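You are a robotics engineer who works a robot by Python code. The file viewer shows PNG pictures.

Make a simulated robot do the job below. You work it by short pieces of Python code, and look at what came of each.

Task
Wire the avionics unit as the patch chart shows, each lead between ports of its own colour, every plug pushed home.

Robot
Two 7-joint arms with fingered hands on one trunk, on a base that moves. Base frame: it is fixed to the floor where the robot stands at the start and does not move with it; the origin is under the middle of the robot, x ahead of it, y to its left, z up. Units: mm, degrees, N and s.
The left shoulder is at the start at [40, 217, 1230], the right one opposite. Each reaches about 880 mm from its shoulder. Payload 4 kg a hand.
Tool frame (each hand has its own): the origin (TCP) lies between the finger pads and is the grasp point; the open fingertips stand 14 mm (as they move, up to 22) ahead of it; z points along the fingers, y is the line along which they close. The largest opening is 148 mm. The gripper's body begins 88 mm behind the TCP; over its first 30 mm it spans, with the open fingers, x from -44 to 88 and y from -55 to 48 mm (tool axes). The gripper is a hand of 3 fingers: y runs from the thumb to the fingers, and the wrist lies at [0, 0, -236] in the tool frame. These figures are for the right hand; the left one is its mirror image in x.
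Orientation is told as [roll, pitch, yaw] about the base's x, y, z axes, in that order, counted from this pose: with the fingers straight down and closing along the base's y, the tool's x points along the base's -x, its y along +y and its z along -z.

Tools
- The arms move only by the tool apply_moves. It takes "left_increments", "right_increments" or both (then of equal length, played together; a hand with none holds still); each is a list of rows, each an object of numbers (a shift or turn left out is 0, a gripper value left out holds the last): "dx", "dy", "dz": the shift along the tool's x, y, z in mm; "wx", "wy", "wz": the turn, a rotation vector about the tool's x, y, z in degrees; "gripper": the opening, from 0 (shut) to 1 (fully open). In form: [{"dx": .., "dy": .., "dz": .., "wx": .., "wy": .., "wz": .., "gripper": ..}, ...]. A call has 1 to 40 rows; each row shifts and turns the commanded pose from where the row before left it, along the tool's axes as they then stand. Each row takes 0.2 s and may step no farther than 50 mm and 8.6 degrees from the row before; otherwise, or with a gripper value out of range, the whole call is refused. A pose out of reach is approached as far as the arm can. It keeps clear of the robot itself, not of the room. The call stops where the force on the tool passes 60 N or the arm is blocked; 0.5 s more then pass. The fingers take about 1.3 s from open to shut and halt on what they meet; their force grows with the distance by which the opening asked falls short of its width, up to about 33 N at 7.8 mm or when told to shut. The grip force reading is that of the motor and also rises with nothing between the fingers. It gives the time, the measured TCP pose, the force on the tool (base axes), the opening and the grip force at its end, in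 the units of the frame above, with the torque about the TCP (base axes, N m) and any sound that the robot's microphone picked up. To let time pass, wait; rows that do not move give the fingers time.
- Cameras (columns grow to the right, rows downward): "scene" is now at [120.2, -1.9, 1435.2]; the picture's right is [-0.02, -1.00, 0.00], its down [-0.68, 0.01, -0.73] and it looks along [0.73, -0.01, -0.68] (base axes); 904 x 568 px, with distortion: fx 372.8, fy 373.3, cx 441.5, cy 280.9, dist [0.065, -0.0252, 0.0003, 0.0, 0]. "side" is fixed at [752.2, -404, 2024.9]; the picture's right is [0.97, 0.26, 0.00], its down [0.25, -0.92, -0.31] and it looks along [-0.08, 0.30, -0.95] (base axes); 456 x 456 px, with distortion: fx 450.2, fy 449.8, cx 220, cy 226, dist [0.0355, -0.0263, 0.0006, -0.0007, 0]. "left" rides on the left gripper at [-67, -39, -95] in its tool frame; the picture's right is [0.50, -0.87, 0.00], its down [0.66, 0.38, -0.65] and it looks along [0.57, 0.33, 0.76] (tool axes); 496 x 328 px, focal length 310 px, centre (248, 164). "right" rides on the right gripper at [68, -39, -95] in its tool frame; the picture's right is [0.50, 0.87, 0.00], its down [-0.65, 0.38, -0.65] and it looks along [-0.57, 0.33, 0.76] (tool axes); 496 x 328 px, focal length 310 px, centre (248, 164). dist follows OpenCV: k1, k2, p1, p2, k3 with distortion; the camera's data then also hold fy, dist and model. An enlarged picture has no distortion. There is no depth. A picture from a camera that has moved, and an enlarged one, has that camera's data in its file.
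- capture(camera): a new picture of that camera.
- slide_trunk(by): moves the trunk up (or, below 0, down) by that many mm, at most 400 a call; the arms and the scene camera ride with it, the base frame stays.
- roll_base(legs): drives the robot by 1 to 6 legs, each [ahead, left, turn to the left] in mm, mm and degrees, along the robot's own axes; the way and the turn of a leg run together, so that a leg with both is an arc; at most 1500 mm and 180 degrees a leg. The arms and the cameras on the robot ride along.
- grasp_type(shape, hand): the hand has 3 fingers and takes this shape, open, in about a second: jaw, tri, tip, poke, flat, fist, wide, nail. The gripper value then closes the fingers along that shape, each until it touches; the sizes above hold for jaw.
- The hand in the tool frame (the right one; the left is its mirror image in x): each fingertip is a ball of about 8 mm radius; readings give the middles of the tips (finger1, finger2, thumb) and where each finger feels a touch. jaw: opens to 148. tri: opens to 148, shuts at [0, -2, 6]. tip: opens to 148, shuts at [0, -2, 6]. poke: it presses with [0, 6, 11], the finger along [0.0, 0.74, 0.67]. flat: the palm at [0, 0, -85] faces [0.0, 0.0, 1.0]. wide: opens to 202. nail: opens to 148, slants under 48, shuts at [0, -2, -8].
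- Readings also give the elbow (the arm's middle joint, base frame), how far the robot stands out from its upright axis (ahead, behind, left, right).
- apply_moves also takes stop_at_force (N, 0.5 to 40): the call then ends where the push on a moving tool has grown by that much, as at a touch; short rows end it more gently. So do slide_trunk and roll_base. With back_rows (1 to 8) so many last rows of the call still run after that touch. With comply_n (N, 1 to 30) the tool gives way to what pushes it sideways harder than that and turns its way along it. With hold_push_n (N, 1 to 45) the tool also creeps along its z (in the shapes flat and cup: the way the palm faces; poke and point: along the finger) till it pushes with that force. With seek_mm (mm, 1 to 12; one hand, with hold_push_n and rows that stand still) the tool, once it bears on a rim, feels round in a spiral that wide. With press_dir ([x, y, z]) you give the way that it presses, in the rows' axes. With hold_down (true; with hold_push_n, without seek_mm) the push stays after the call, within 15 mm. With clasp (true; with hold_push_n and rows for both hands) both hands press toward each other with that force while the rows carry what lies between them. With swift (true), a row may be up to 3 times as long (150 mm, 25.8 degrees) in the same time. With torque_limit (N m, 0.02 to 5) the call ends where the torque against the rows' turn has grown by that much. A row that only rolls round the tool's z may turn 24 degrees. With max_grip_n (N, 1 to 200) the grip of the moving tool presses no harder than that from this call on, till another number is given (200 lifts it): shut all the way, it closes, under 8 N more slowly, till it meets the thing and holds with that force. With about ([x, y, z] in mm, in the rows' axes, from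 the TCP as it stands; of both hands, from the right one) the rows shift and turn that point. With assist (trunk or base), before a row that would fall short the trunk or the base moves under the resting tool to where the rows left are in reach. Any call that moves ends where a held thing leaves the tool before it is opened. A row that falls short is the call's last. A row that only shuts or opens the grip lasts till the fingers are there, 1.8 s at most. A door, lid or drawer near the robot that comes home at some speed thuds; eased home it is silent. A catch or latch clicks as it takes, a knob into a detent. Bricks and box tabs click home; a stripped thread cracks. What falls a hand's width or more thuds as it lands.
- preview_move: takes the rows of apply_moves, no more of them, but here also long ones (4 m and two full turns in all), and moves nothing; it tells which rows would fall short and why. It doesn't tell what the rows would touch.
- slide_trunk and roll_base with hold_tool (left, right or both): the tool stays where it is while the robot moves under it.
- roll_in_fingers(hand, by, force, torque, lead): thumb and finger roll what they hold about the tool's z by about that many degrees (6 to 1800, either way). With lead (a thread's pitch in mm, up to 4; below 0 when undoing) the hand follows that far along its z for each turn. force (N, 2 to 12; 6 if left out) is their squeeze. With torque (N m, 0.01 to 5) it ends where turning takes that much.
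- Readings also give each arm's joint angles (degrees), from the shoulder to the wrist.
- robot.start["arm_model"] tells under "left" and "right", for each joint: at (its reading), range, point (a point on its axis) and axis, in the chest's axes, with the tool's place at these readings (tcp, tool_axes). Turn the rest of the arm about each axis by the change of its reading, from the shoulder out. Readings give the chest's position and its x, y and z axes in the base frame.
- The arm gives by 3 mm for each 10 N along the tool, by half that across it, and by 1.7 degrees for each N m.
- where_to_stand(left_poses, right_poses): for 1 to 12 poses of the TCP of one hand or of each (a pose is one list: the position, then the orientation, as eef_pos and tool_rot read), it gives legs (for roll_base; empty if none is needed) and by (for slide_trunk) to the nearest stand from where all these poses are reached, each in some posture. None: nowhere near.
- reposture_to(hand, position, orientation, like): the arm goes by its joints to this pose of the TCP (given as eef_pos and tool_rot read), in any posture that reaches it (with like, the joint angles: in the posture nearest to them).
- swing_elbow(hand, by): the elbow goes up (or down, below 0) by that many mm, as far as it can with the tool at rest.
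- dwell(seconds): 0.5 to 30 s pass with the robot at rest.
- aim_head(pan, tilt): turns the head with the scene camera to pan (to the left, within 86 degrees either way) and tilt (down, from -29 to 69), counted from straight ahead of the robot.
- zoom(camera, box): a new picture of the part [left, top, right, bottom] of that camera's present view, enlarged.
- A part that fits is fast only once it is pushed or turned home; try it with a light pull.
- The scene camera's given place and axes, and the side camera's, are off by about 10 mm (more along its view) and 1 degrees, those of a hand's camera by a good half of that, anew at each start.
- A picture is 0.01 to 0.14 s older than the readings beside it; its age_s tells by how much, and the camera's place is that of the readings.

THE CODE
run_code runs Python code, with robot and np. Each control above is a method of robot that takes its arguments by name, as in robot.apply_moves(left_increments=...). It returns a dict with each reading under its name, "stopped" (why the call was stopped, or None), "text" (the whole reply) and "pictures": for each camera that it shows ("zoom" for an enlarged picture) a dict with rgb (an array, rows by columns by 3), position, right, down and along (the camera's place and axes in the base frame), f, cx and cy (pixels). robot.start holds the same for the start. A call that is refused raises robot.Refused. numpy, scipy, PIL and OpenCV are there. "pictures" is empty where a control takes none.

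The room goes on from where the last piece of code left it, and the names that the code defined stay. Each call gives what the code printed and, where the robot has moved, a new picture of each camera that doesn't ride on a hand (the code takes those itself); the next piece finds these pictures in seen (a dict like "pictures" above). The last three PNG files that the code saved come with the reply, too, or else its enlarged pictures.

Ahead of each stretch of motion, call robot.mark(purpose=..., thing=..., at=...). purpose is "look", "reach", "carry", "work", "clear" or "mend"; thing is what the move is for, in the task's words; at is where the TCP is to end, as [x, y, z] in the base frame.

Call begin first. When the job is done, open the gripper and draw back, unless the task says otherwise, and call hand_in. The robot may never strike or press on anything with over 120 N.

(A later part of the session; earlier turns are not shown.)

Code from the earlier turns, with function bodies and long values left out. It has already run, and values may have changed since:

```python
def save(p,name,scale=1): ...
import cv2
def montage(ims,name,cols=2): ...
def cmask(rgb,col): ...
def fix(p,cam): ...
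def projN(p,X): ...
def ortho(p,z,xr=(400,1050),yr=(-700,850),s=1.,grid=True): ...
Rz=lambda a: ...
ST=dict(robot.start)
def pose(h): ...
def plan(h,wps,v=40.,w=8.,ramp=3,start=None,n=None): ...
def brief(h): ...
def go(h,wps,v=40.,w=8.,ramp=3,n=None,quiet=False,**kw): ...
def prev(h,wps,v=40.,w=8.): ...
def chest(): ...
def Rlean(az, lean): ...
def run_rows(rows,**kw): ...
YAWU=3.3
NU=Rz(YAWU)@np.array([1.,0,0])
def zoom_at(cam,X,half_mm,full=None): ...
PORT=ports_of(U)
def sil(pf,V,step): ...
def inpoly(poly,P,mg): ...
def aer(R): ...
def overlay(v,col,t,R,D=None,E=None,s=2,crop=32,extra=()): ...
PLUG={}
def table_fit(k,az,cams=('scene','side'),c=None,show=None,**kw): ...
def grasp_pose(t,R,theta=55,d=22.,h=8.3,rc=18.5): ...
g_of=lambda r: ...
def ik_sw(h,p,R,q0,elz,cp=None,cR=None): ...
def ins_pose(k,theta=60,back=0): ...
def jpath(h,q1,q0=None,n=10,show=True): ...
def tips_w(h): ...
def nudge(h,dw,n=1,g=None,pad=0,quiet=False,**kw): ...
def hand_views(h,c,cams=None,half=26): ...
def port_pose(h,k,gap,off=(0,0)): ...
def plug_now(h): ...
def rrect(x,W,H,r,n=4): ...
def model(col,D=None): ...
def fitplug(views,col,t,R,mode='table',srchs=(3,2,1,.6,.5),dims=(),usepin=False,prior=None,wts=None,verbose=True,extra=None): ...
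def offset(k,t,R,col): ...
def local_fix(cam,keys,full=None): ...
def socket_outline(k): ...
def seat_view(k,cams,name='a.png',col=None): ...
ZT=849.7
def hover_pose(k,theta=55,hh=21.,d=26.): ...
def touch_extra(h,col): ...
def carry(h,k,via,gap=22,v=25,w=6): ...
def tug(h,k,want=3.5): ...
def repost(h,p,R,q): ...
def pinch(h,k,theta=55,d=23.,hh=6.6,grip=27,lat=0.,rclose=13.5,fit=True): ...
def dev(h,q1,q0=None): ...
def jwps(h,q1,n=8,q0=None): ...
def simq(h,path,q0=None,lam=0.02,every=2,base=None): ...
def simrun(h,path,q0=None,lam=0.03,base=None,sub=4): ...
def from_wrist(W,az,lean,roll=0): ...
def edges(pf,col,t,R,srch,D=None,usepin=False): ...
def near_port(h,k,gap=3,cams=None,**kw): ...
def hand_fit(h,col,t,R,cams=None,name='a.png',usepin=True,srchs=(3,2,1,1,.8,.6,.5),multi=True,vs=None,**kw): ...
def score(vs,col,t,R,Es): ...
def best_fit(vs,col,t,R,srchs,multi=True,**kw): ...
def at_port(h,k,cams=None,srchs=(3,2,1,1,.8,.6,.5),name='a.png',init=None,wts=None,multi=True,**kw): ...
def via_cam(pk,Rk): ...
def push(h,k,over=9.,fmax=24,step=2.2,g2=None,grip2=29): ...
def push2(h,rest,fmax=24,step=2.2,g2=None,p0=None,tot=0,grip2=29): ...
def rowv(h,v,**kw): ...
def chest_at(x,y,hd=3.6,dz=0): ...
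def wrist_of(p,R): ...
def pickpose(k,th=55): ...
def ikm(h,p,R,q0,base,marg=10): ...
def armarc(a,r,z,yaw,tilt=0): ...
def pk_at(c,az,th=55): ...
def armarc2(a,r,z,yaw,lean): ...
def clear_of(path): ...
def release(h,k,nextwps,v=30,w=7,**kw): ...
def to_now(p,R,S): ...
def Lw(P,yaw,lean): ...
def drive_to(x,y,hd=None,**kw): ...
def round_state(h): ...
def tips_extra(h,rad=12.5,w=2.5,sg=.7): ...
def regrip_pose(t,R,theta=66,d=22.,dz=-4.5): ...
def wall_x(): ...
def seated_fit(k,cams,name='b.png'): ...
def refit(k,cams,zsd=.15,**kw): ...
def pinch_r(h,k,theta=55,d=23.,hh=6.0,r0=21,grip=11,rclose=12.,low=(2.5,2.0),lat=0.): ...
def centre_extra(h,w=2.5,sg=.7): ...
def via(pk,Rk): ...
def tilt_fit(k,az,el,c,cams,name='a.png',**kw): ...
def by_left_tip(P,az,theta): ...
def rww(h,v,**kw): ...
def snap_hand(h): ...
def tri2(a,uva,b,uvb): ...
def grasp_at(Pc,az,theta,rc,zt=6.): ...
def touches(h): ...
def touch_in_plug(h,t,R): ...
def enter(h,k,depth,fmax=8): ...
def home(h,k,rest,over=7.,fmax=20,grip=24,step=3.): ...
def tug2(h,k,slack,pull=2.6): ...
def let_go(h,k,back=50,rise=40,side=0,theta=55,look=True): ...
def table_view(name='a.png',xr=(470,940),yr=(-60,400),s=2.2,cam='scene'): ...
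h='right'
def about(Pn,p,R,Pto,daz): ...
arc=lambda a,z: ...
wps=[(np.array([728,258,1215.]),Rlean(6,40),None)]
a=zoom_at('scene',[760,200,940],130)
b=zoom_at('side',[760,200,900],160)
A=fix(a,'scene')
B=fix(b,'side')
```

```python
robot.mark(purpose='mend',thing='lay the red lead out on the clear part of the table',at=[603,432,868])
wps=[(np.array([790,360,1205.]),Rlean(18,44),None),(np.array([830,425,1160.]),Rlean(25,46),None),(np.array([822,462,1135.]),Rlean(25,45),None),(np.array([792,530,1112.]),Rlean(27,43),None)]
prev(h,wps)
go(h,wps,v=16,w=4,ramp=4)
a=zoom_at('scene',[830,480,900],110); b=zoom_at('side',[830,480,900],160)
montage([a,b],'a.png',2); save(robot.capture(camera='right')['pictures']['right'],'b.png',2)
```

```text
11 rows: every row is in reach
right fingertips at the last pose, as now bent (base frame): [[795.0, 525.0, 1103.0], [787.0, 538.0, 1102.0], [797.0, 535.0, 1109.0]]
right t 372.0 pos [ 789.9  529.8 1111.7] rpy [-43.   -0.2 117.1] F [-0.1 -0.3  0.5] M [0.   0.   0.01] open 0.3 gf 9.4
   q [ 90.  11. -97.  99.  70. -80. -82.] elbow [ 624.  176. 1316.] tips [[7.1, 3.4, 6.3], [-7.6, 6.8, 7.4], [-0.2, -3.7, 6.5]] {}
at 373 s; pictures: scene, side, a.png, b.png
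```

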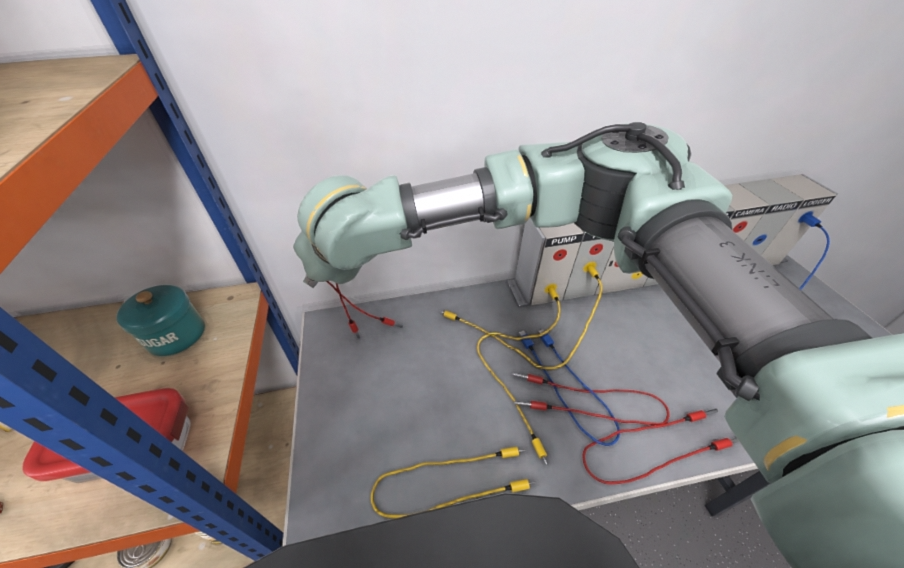

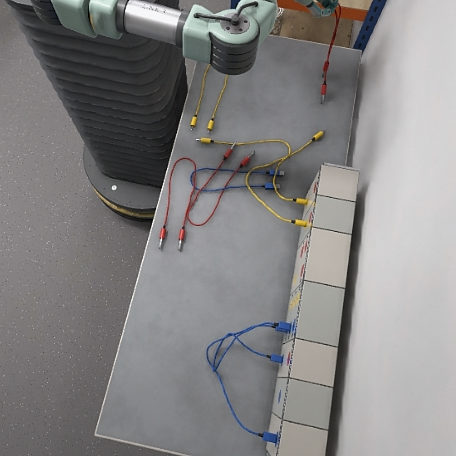

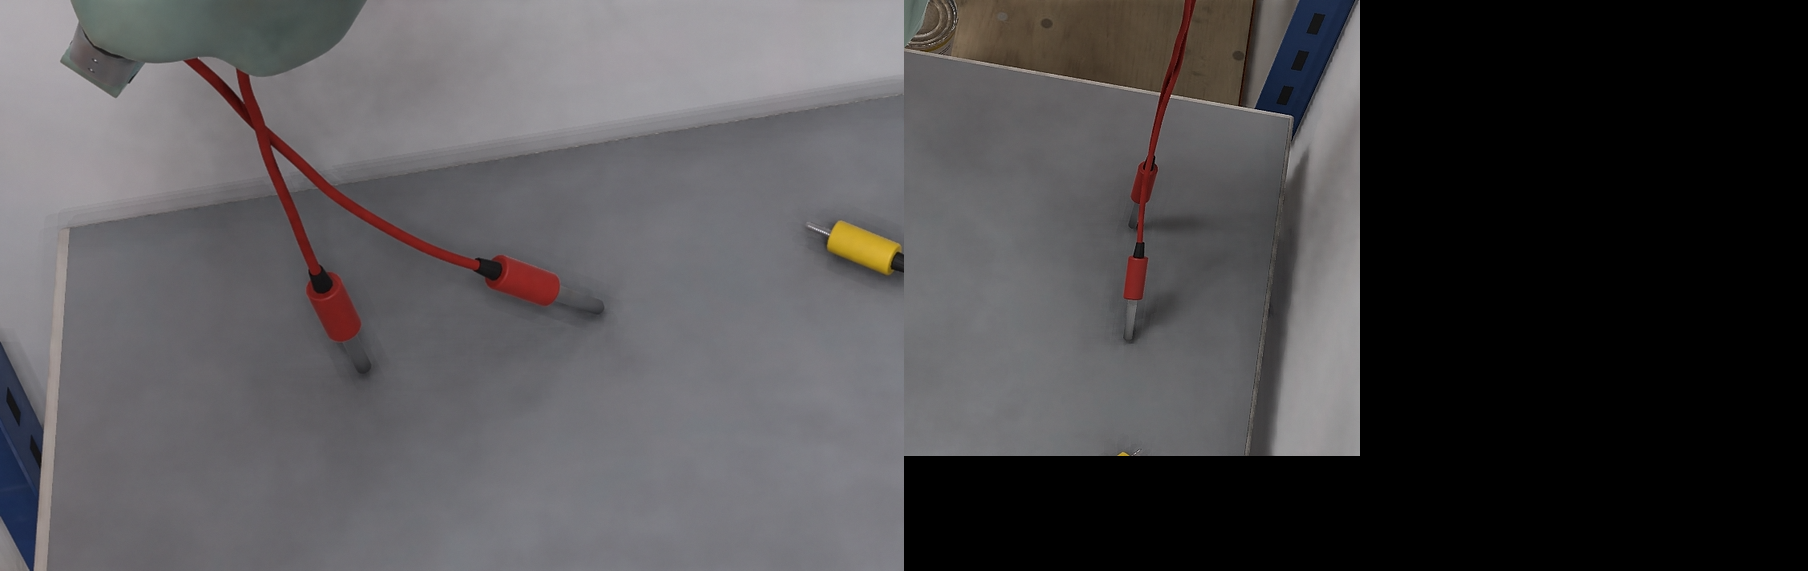

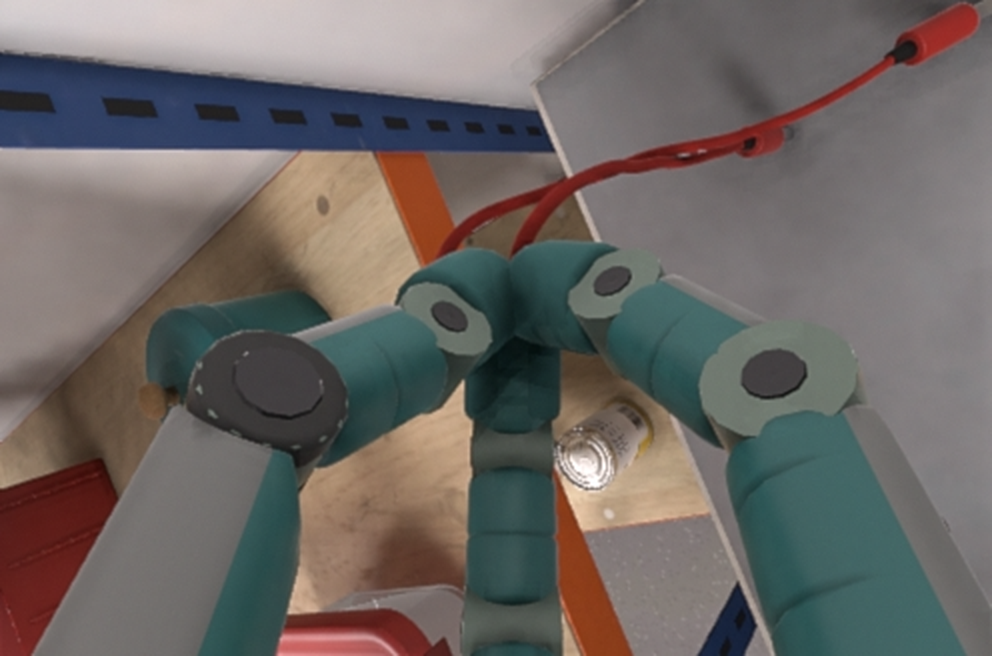

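```python
wps=[(np.array([735,505,1088.]),Rlean(24,40),None),(np.array([672,472,1030.]),Rlean(20,32),None),(np.array([622,445,945.]),Rlean(15,18),None),(np.array([602,432,872.]),Rlean(12,5),None)]
prev(h,wps)
go(h,wps,v=16,w=4,ramp=4)
table_view('c.png',xr=(440,950),yr=(100,680),s=1.7,cam='scene'); table_view('b.png',xr=(440,950),yr=(100,680),s=1.7,cam='side')
```

```text
12 rows: every row is in reach
right fingertips at the last pose, as now bent (base frame): [[601.0, 425.0, 866.0], [596.0, 438.0, 864.0], [607.0, 433.0, 865.0]]
right t 378.0 pos [603.1 432.3 872.2] rpy [ -4.9   0.2 102.2] F [-0.5  0.1  0.8] M [ 0.    0.01 -0.02] open 0.3 gf 9.8
   q [  73.   13. -110.  104.   87.  -86.  -65.] elbow [ 600.  162. 1203.] tips [[7.1, 3.4, 6.3], [-7.6, 6.8, 7.4], [-0.2, -3.7, 6.5]] {}
at 378 s; pictures: scene, side, c.png, b.png
```

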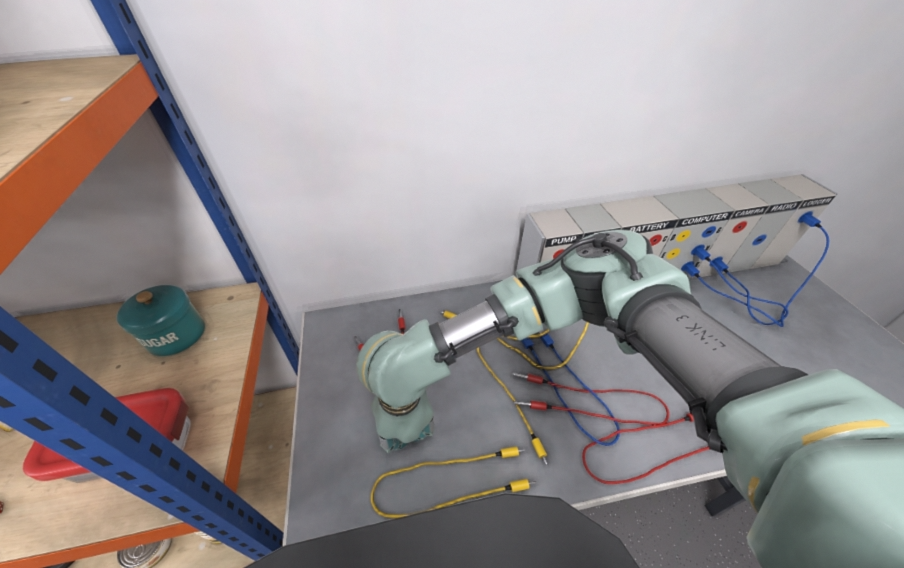

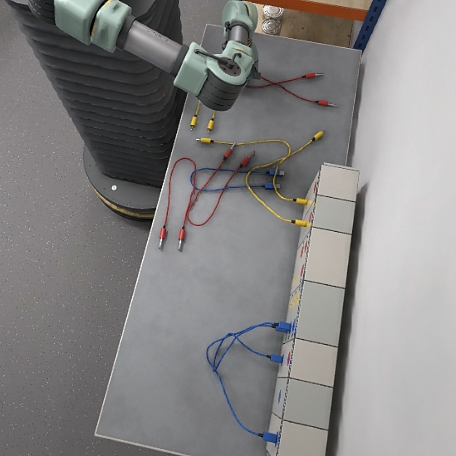

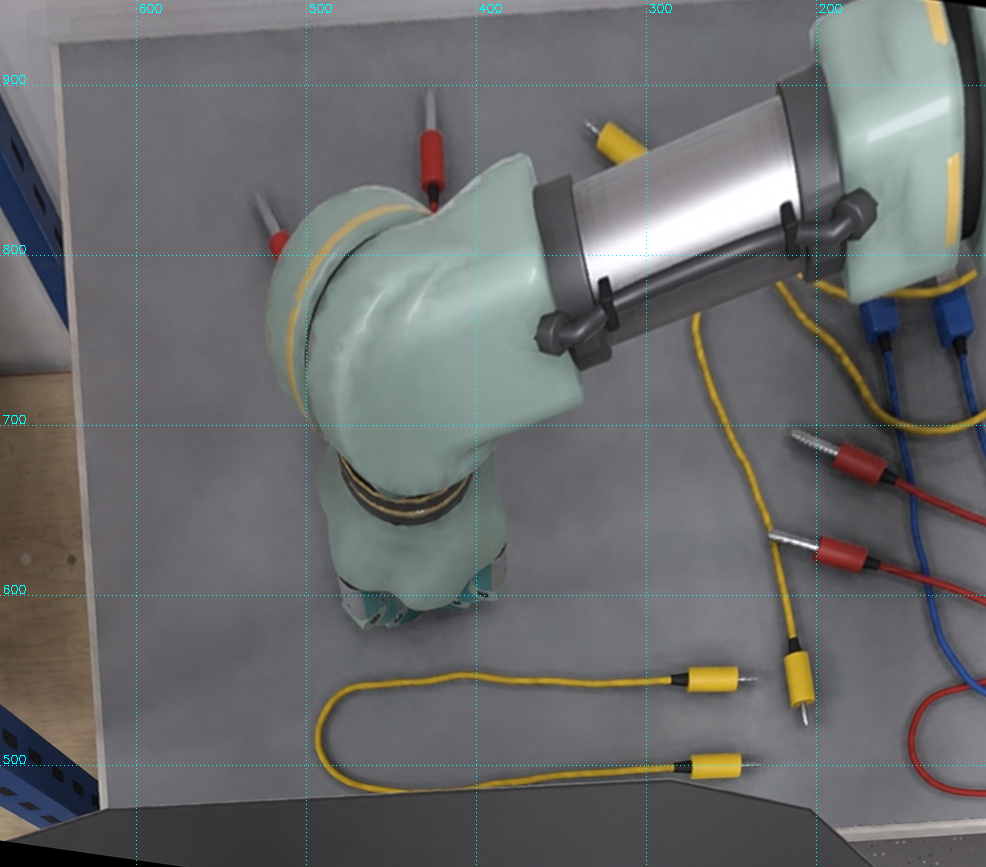

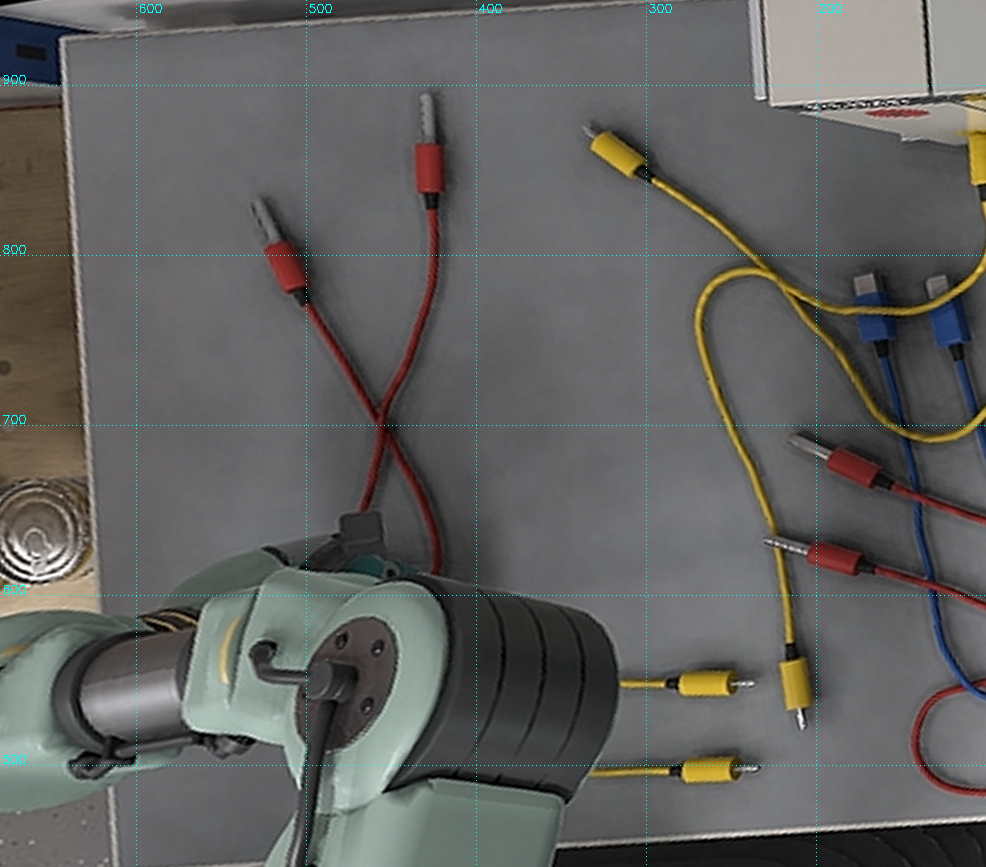

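```python
for k,c,az in [('Y3b',[862,315,857],52),('Y2a',[550,212,857],-175),('R1b',[853,427,857],2),('R1a',[793,512,857],27),('Y1b',[551,261,857],-88),('R2a',[627,186,857],72),('R2b',[678,178,857],62)]:
    table_fit(k,az,('side','scene'),c=c,usepin=True,verbose=False); print(k,PLUG[k][0].round(1),aer(PLUG[k][1]).round(1))
def nailpose(k,theta=33,d=28,hh=9,rc=20):
    t,R=PLUG[k]; az=aer(R)[0]; Pc=t-d*Rz(az)[:,0]; Pc[2]=ZT+hh; return grasp_at(Pc,az,theta,rc,-8)
q0=np.array(ST['right_joint angles'],float)
def tryik(p,R,base,seeds=None):
    out=[]
    for s in seeds or [q0,[60,60,-95,95,0,-30,-70],[80,40,-110,100,140,-90,60],[80,40,-110,100,120,-90,-150],[80,40,-110,100,150,-100,120],[60,20,-100,80,100,-60,-165]]:
        q,e,m,el=ikm('right',p,R,np.array(s,float),base)
        if e<1 and q[5]<0 and not any(np.abs(q-o[0]).max()<15 for o in out): out.append((q,m,el))
    return [(o[0].round(0).astype(int).tolist(),round(o[1])) for o in out]
for y in (410,300,200):
    bs=chest_at(240-.061*(y+226),y,3.1,92); print('stand',y)
    for k in ('Y3b','Y2a','Y1b','R1b','R1a','R2a'): print('  ',k,tryik(*nailpose(k),bs))
    for k in ('F','BATy','D','C'): print('  ',k,tryik(*grasp_at(PORT[k]-24*NU,YAWU,78,12,-9),bs))
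```

```text
Y3b [867.8 325.4 857.3] [53.4 -0.   0. ]
Y2a [535.6 208.3 856.8] [-171.   -0.   -0.]
R1b [866.3 426.1 856.6] [ 2.2  0.  -0. ]
R1a [806.6 515.2 857.1] [26.  0. -0.]
Y1b [549.7 248.  857.8] [-89.3   0.   -0. ]
R2a [631.  198.2 856.7] [74.9 -0.   0. ]
R2b [681.4 188.5 857.7] [65.3 -0.  -0. ]
stand 410
   Y3b [([76, 23, -123, 57, 132, -24, 149], 23)]
   Y2a [([48, 36, -74, 89, 127, -129, 93], 35), ([71, 35, -112, 89, 128, -94, 75], 35)]
   Y1b [([65, 17, -112, 105, 110, -129, 57], 35)]
   R1b [([61, 7, -90, 61, 52, -70, -88], 30)]
   R1a [([58, 6, -90, 70, 51, -65, -106], 29)]
   R2a [([69, 61, -115, 102, 102, -25, 142], 30)]
   F []
   BATy [([50, 47, -112, 30, -84, -50, 42], 28), ([41, 48, -77, 30, -118, -41, 44], 28)]
   D [([62, 59, -112, 38, -100, -44, 50], 35)]
   C [([66, 64, -112, 62, -79, -37, 18], 35), ([35, 63, -57, 62, -121, -17, 25], 43)]
stand 300
   Y3b [([80, 7, -136, 54, 136, -16, 158], 11)]
   Y2a [([49, 22, -76, 85, 127, -129, 103], 35), ([68, 21, -107, 85, 129, -97, 86], 35)]
   Y1b [([62, 1, -108, 91, 117, -135, 62], 24)]
   R1b [([61, -13, -90, 37, 52, -65, -93], 10)]
   R1a [([58, -13, -90, 47, 51, -61, -110], 10)]
   R2a [([79, 44, -132, 108, 49, -18, -153], 15), ([7, -2, 11, 108, 83, -137, 160], 12)]
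   F [([54, 51, -112, 48, -71, -48, 21], 35), ([38, 52, -75, 48, -100, -34, 19], 46)]
   BATy [([55, 52, -112, 63, -54, -50, 0], 35), ([37, 53, -75, 63, -74, -33, -11], 61)]
   D [([65, 65, -109, 72, -64, -36, -1], 38), ([40, 65, -68, 72, -78, -21, -12], 70)]
   C [([68, 63, -112, 84, -44, -43, -19], 35), ([47, 64, -81, 84, -47, -32, -35], 60), ([16, 51, -24, 84, -3, -12, -116], 56)]
stand 200
   Y3b [([77, -6, -139, 42, 140, -20, 165], 7)]
   Y2a [([58, 9, -90, 76, 127, -114, 99], 32)]
   Y1b [([58, -14, -103, 71, 119, -141, 60], 9)]
   R1b []
   R1a []
   R2a [([70, 34, -118, 108, 50, -34, -143], 29), ([6, -9, 0, 108, 68, -128, 161], 11)]
   F [([56, 51, -112, 69, -47, -53, -8], 35), ([37, 52, -75, 69, -63, -36, -23], 67)]
   BATy [([57, 48, -112, 77, -35, -59, -18], 35), ([39, 49, -80, 77, -46, -44, -35], 67), ([25, 45, -54, 77, -52, -31, -52], 67)]
   D [([68, 62, -112, 89, -36, -48, -26], 35), ([52, 63, -89, 89, -37, -39, -39], 55), ([36, 61, -64, 89, -36, -31, -55], 55), ([20, 54, -36, 89, -22, -21, -88], 55)]
   C [([68, 57, -112, 96, -23, -57, -34], 35), ([54, 59, -91, 96, -25, -50, -47], 48), ([34, 56, -61, 96, -23, -40, -68], 48)]
at 378 s; pictures: 1630_zoom.png, 1632_zoom.png, 1634_zoom.png
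```

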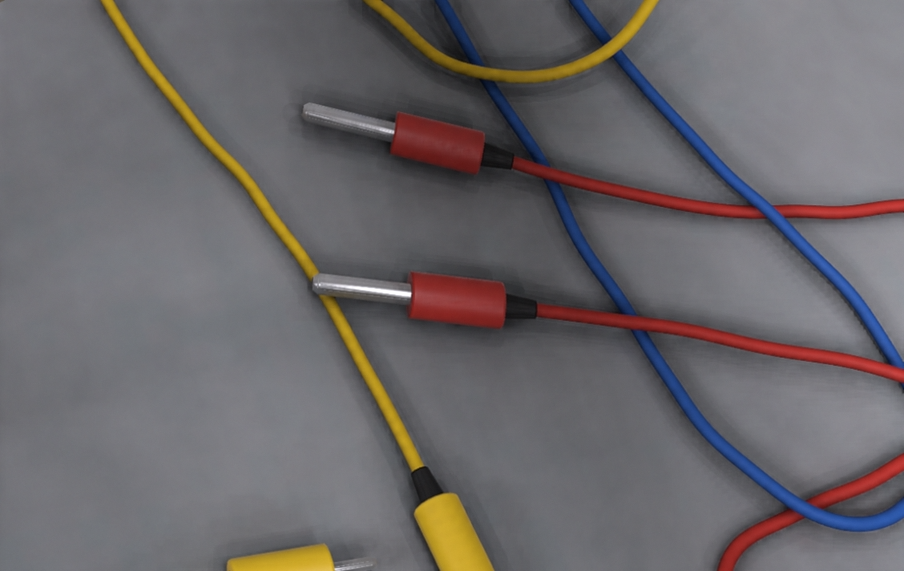

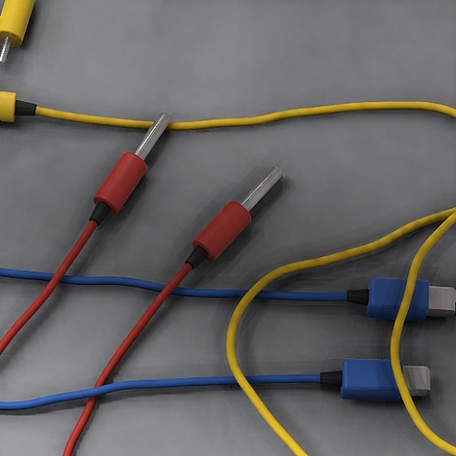

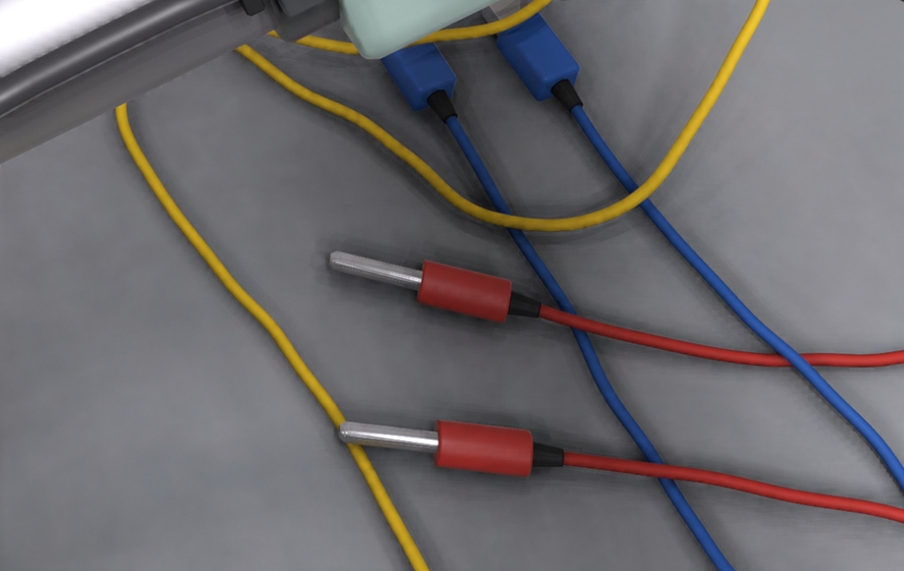

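```python
p,R=pose(h)
Pa=np.array([729,188,ZT+7.3]); Ra=Rlean(-52,2); gp=Pa-Ra@np.array([0,-2.7,6.]); hov=gp+[0,0,40]
wps=[(p+[2,-3,22],R,g_of(24)),(np.array([665,320,925.]),Rlean(-15,4),g_of(24)),(hov,Ra,g_of(22))]
robot.mark(purpose='clear',thing='red lead',at=(p+[2,-3,22]).round().tolist())
run_rows({h:[dict(dx=0.,gripper=g_of(20))]})
robot.mark(purpose='reach',thing='cord of the FAN yellow lead, to draw it from under the PUMP lead',at=gp.round().tolist())
prev(h,wps)
go(h,wps,v=30,w=7,ramp=3)
hc=fix(robot.capture(camera='right')['pictures']['right'],'right'); sc=fix(zoom_at('scene',[745,190,852],45),'scene'); sd=fix(zoom_at('side',[745,190,852],80),'side')
montage([ortho(v,ZT+2.3,(680,820),(125,255),s=4) for v in (hc,sc,sd)],'a.png',3)
```

```text
12 rows: every row is in reach
right fingertips at the last pose, as now bent (base frame): [[708.0, 188.0, 896.0], [735.0, 210.0, 896.0], [740.0, 174.0, 898.0]]
right t 382.5 pos [726.  191.1 902.2] rpy [-2.1 -0.1 38.2] F [ 0.  -0.7  0.5] M [ 0.02 -0.02  0.  ] open 29.3 gf 0.1
   q [  79.   40. -107.   91.  101.  -79.  -48.] elbow [ 556.   -3. 1258.] tips [[19.1, 10.6, 5.8], [-18.2, 10.6, 6.2], [-0.3, -21.8, 5.5]] {}
at 382 s; pictures: scene, side, a.png
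```

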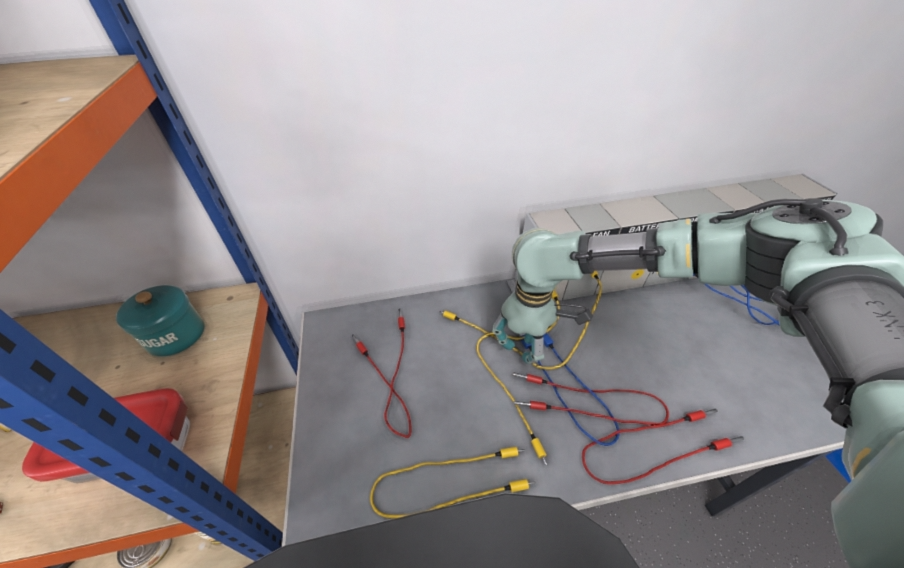

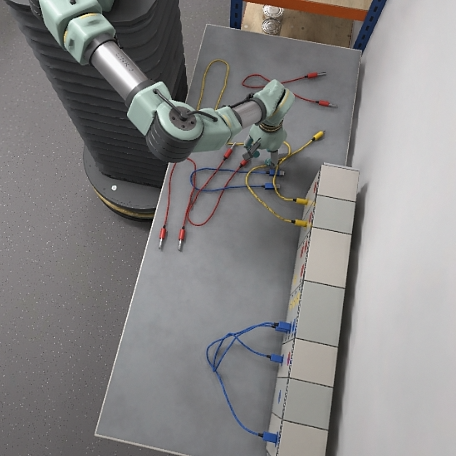

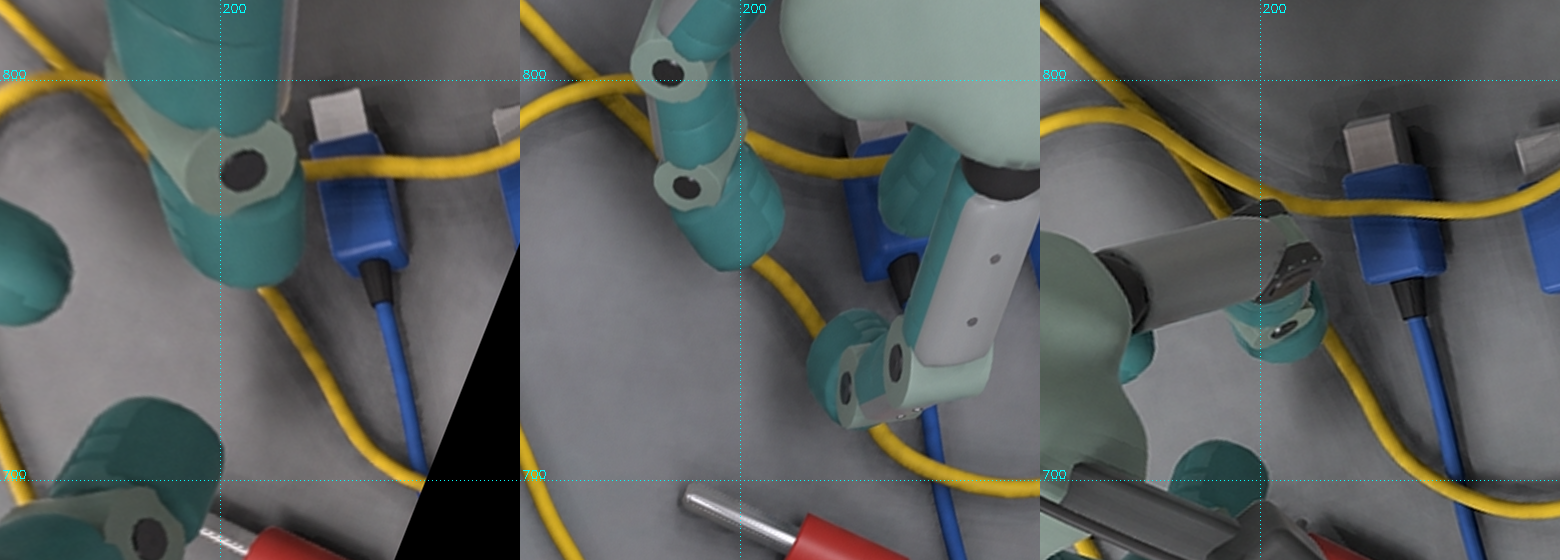

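```python
def cord_off(v,col,c,az,hh,span=9):
    n=Rz(az+90)[:,0]; s=np.arange(-span,span,.1); out=[]
    for al in (-2,0,2):
        X=np.array([c[0],c[1],ZT+hh])+al*Rz(az)[:,0]+s[:,None]*n; uv=projN(v,X).astype(np.float32)
        m=cmask(cv2.remap(np.asarray(v['rgb']),uv[None,:,0],uv[None,:,1],cv2.INTER_LINEAR),col)[0]
        out.append((s[m].mean(),m.sum()*.1) if m.any() else (np.nan,0))
    return np.nanmean(np.array(out),0).round(1).tolist()
for c in ([735,181],[728,177],[720,172]):
    for hh in (2.3,6,10,14): print(c,hh,[cord_off(v,'y',c,31,hh) for v in (hc,sd,sc)])
print([cord_off(v,'b',[730,157],10,3) for v in (hc,sd)])
```

```text
[735, 181] 2.3 [[-1.1, 4.3], [0.9, 4.2], [-1.2, 1.3]]
[735, 181] 6 [[-1.9, 4.3], [-0.9, 3.7], [1.1, 2.4]]
[735, 181] 10 [[-2.8, 4.2], [-2.9, 3.1], [3.5, 3.3]]
[735, 181] 14 [[-3.6, 4.1], [-4.5, 2.3], [5.4, 4.7]]
code189:7: RuntimeWarning: Mean of empty slice
  return np.nanmean(np.array(out),0).round(1).tolist()
[728, 177] 2.3 [[-1.4, 4.5], [0.7, 4.7], [nan, 0.0]]
[728, 177] 6 [[-2.2, 4.4], [-0.9, 4.7], [nan, 0.0]]
[728, 177] 10 [[-3.1, 4.2], [-2.6, 4.6], [nan, 0.0]]
[728, 177] 14 [[-4.0, 4.0], [-4.3, 4.6], [nan, 0.0]]
[720, 172] 2.3 [[-1.0, 4.4], [1.0, 4.7], [nan, 0.0]]
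[720, 172] 6 [[-1.9, 4.3], [-0.6, 4.7], [nan, 0.0]]
[720, 172] 10 [[-2.9, 4.2], [-2.4, 4.7], [nan, 0.0]]
[720, 172] 14 [[-3.8, 4.1], [-4.2, 4.8], [nan, 0.0]]
[[-1.3, 4.0], [0.6, 4.7]]
at 382 s; pictures: none, as the robot has not moved
```

```python
Pa=np.array([731.3,177.4,ZT+8.0]); Ra=Rlean(-58,1); gp=Pa-Ra@np.array([0,-3.4,6.])
go(h,[(gp+[0,0,16],Ra,g_of(15.5)),(gp,Ra,g_of(15.5))],v=7,w=2.5,ramp=2,quiet=True); brief(h); touches(h)
a=zoom_at('right',Pa,35)
save(a,'a.png',2)
```

```text
right t 384.4 pos [728.5 180.  864. ] rpy [-0.8  0.  31.8] F [ 0.  -0.1  1.5] M [0.   0.02 0.05] open 15.8 gf 0.1
   q [  74.   40. -106.   85.   99.  -75.  -48.] elbow [ 554.    2. 1232.] tips [[14.5, 8.5, 6.1], [-13.1, 7.6, 5.8], [-0.4, -14.3, 5.9]] {'right_touch': [[9.5, 11.2, 14.8], [-9.0, 11.1, 14.6], [0.2, -20.2, 12.1]]}
  tip [14.5, 8.5, 6.1] h 8.1 touch offset ([-5.0, 2.7, 8.7], 'h', np.float64(-0.7))
  tip [-13.1, 7.6, 5.8] h 8.4 touch offset ([4.1, 3.5, 8.8], 'h', np.float64(-0.5))
  tip [-0.4, -14.3, 5.9] h 8.6 touch offset ([0.6, -5.9, 6.2], 'h', np.float64(2.5))
at 385 s; pictures: scene, side, a.png
```

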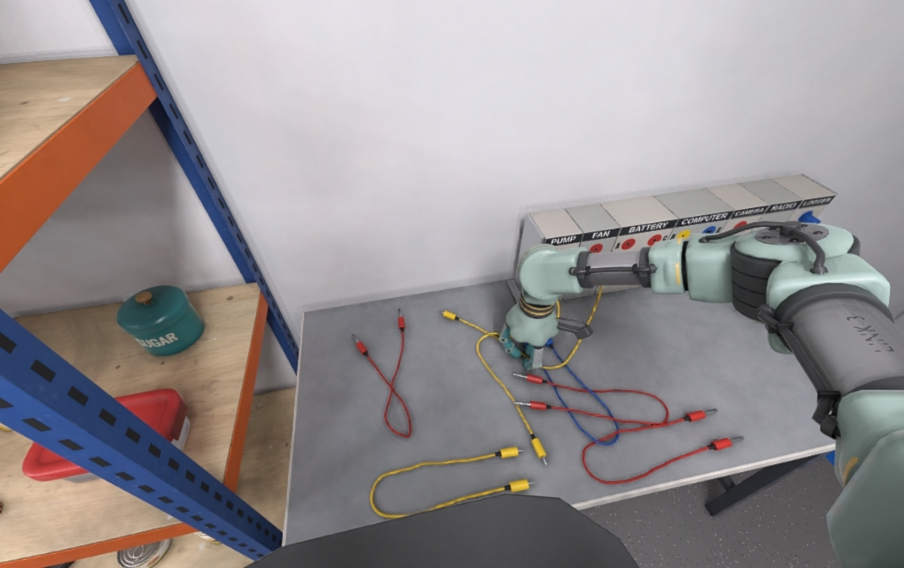

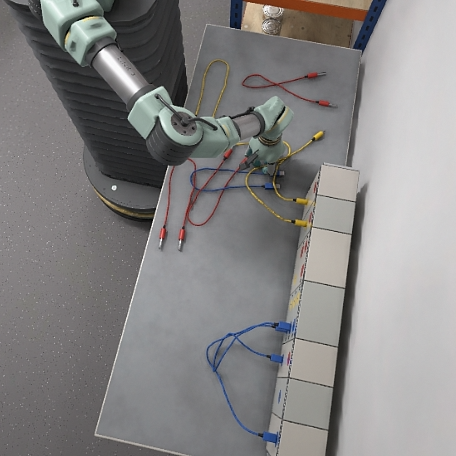

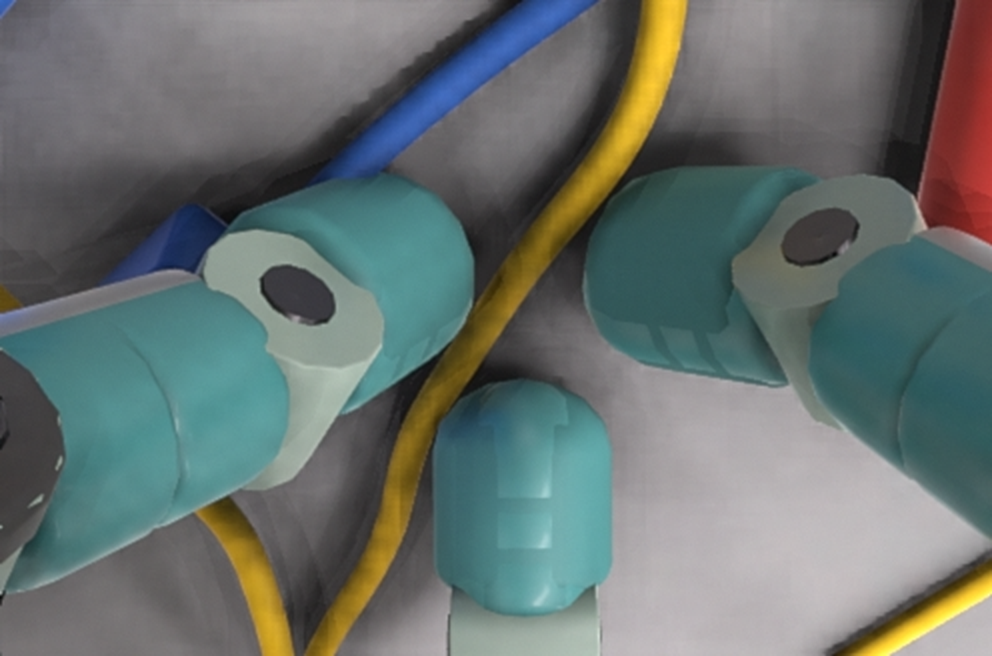

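```python
run_rows({h:[dict(dx=0.,gripper=0.),dict(dx=0.)]},max_grip_n=10,hold_push_n=2); brief(h)
p,R=pose(h); robot.mark(purpose='work',thing='draw the FAN yellow lead from under the PUMP lead',at=[748,160,1105])
wps=[(p+[2,2,25],R,None),(np.array([752,190,985.]),Rlean(-62,4),None),(np.array([748,165,1105.]),Rlean(-75,8),None)]
prev(h,wps)
go(h,wps,v=15,w=4,ramp=3)
a=zoom_at('scene',[760,170,940],130); b=zoom_at('side',[760,170,900],160)
montage([a,b],'a.png',2); save(robot.capture(camera='right')['pictures']['right'],'b.png',2)
```

```text
right t 385.7 pos [729.4 180.1 868.7] rpy [-0.7 -0.1 31.8] F [-0.2  0.6  6.1] M [0.04 0.05 0.01] open 0.1 gf 6.7
   q [  74.   40. -106.   85.   99.  -75.  -48.] elbow [ 556.    2. 1233.] tips [[8.4, 5.4, 7.9], [-8.0, 4.5, 8.3], [-0.2, -8.3, 7.8]] {'right_touch': [[6.5, 6.1, 17.7], [-5.0, 8.0, 17.4], None]}
9 rows: every row is in reach
right fingertips at the last pose, as now bent (base frame): [[742.0, 167.0, 1093.0], [755.0, 171.0, 1092.0], [751.0, 159.0, 1093.0]]
right t 390.5 pos [ 749.2  165.2 1100. ] rpy [-8.2  0.2 15.1] F [-0.3 -0.3 -0.3] M [ 0.02  0.   -0.01] open 0.1 gf 10.3
   q [ 104.   41. -110.   95.  125. -101.  -19.] elbow [ 553.  -11. 1382.] tips [[4.9, 3.8, 6.8], [-6.8, 5.5, 6.7], [-0.2, -5.0, 7.3]] {}
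at 392 s; pictures: scene, side, a.png, b.png
```

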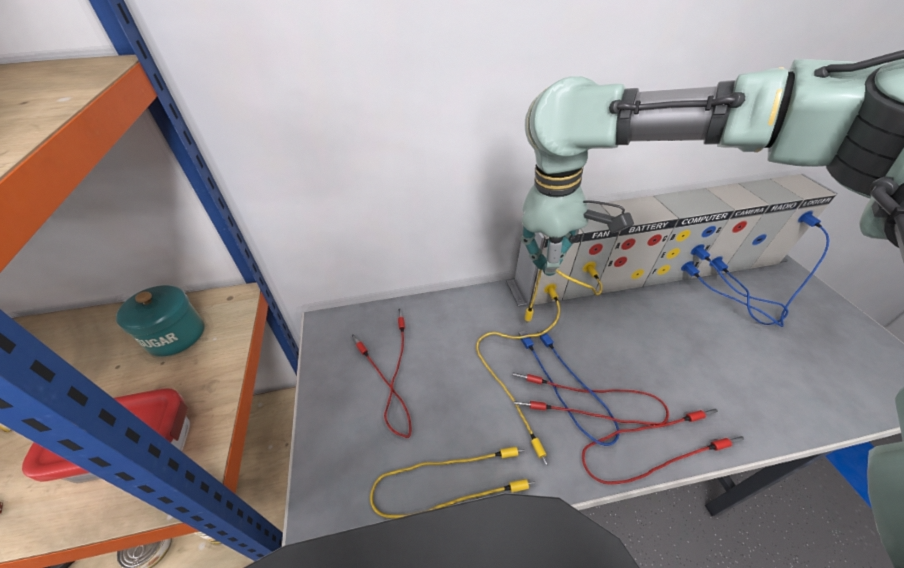

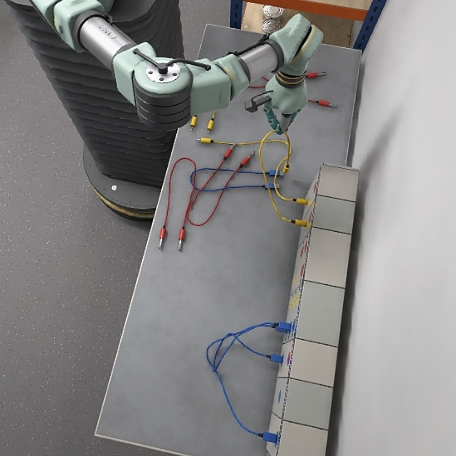

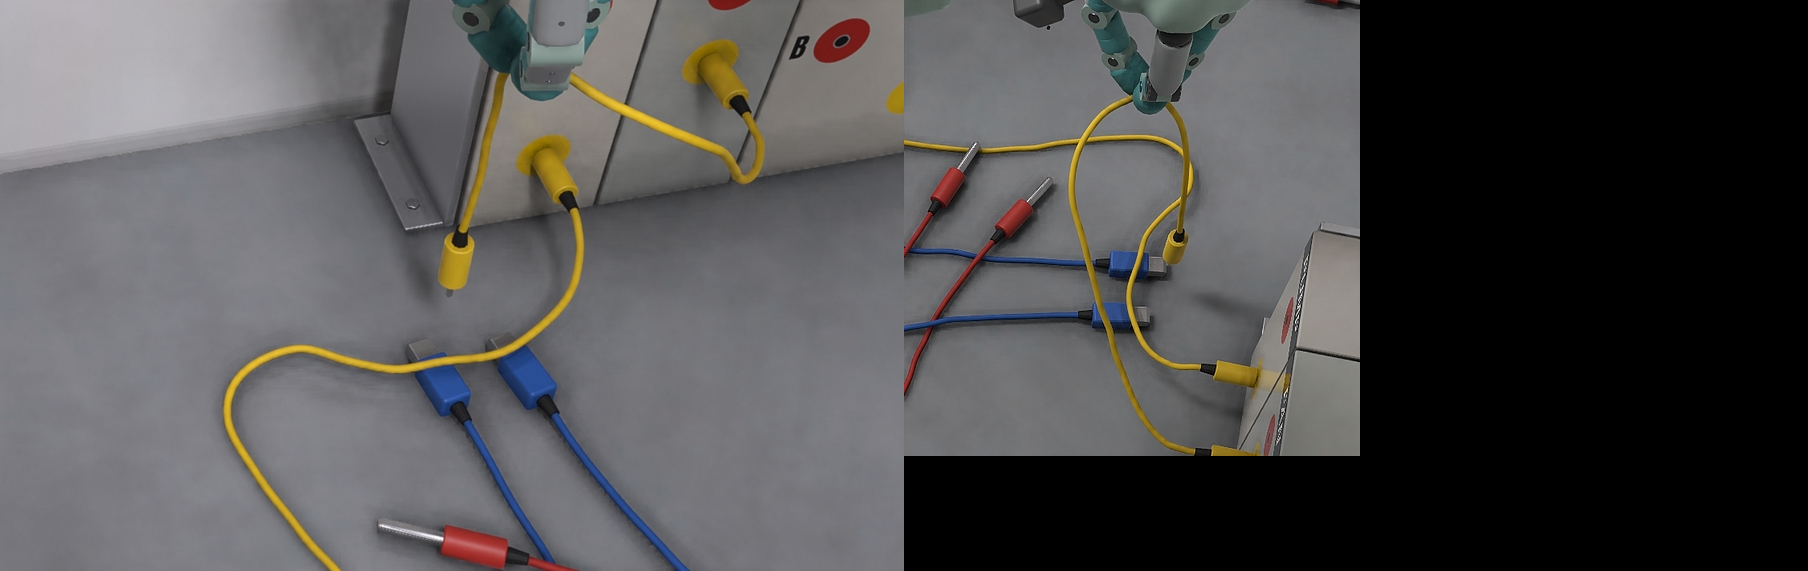

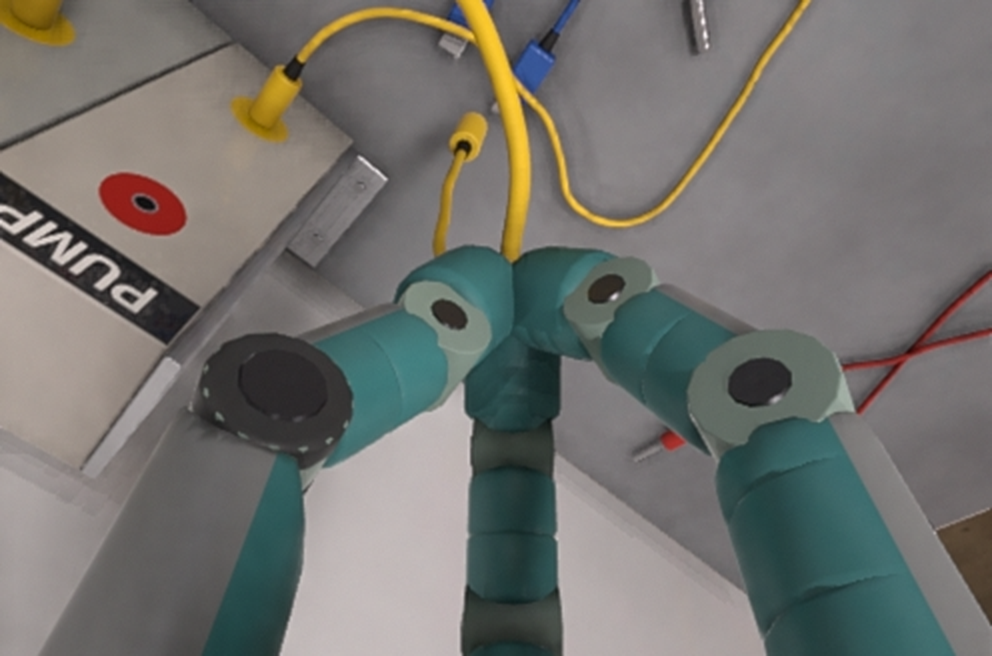

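```python
A=fix(a,'scene'); B=fix(b,'side'); print(tri2(A,(449,295),B,(265,268)))
wps=[(np.array([785,90,1172.]),Rlean(-85,8),None),(np.array([797,0,1186.]),Rlean(-100,8),None),(np.array([785,-95,1150.]),Rlean(-120,6),None),(np.array([770,-168,1060.]),Rlean(-133,4),None)]
wps2=[(np.array([738,-138,1032.]),Rlean(-135,3),None),(np.array([694,-92,980.]),Rlean(-135,2),None),(np.array([663,-60,915.]),Rlean(-135,2),None),(np.array([652,-48,870.]),Rlean(-135,1),None)]
prev(h,wps+wps2)
pth=plan(h,wps+wps2,25,5); Q,Er,El=simrun(h,pth)
for i in range(0,len(pth),3): print(pth[i][0].round(0),Q[i].round(0),Er[i].round(1),El[i].round(0))
```

```text
(array([793.297, 153.934, 887.945]), np.float64(3.063800537195301))
20 rows: every row is in reach
right fingertips at the last pose, as now bent (base frame): [[651.0, -41.0, 863.0], [661.0, -48.0, 863.0], [648.0, -51.0, 863.0]]
[ 751.  163. 1105.] [ 104.   41. -110.   93.  126. -102.  -20.] 0.0 [ 552.   -3. 1384.]
[ 772.  128. 1149.] [ 108.   42. -110.   85.  132. -107.  -23.] 0.0 [ 544.   -7. 1404.]
[ 790.   65. 1178.] [ 111.   43. -112.   74.  136. -112.  -25.] 0.0 [ 534.  -16. 1413.]
[ 797.   -7. 1186.] [ 111.   45. -113.   61.  138. -115.  -25.] 0.0 [ 528.  -25. 1410.]
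[ 789.  -74. 1162.] [ 108.   48. -114.   52.  138. -113.  -23.] 0.0 [ 521.  -40. 1392.]
[ 780. -132. 1119.] [ 102.   49. -114.   40.  136. -108.  -28.] 0.0 [ 522.  -45. 1362.]
[ 769. -168. 1058.] [  93.   49. -112.   30.  136. -100.  -33.] 0.0 [ 526.  -45. 1324.]
[ 726. -125. 1019.] [  96.   62. -116.   64.  127.  -89.  -16.] 0.0 [ 465.  -99. 1330.]
[688. -86. 971.] [  93.   66. -119.   80.  118.  -79.   -8.] 0.0 [ 440. -115. 1318.]
[661. -58. 909.] [  87.   66. -120.   86.  109.  -69.   -3.] 0.0 [ 441. -114. 1297.]
[652. -48. 870.] [  81.   64. -121.   85.  105.  -61.   -3.] 0.0 [ 445. -109. 1279.]
at 392 s; pictures: scene, side
```

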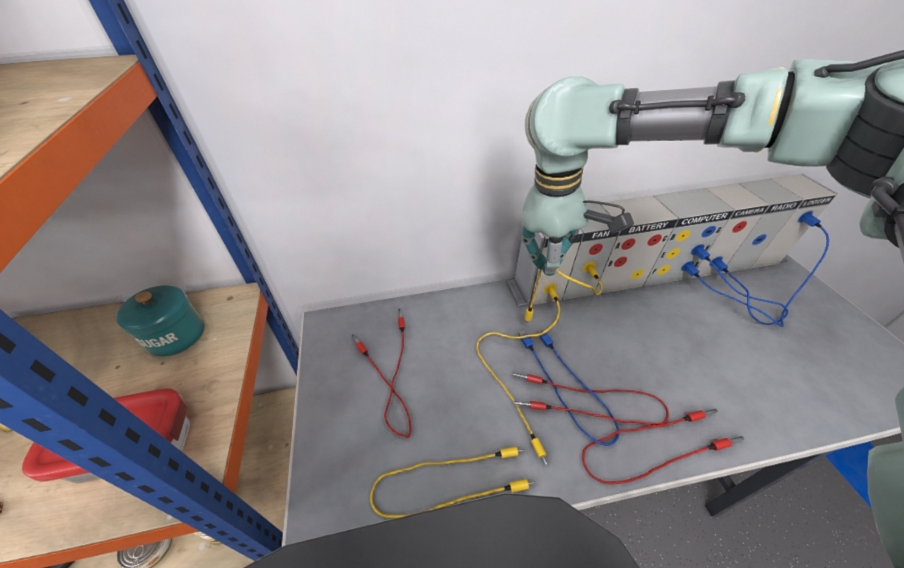

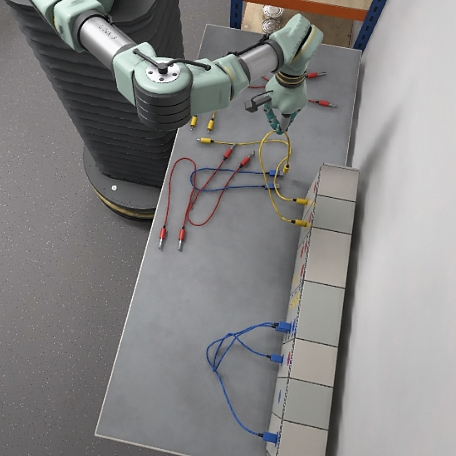

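```python
robot.mark(purpose='carry',thing='FAN yellow lead, free end to the clear spot near COMPUTER',at=[651,-36,870])
wps=[(np.array([775,90,1172.]),Rlean(-82,8),None),(np.array([785,0,1188.]),Rlean(-92,8),None),(np.array([778,-90,1155.]),Rlean(-112,6),None),(np.array([768,-150,1072.]),Rlean(-128,4),None)]
go(h,wps,v=17,w=4,ramp=4)
a=zoom_at('scene',[780,-110,940],130); b=zoom_at('side',[780,-110,900],160)
montage([a,b],'a.png',2); save(robot.capture(camera='right')['pictures']['right'],'b.png',2)
```

```text
right t 397.9 pos [ 768.1 -149.4 1072.8] rpy [ -4.    0.1 -37.8] F [ 0.3  0.4 -0.3] M [0.   0.02 0.  ] open 0.1 gf 9.8
   q [  98.   54. -115.   44.  134. -100.  -30.] elbow [ 509.  -67. 1341.] tips [[4.9, 3.8, 6.8], [-6.8, 5.5, 6.7], [-0.2, -5.0, 7.3]] {}
at 399 s; pictures: scene, side, a.png, b.png
```

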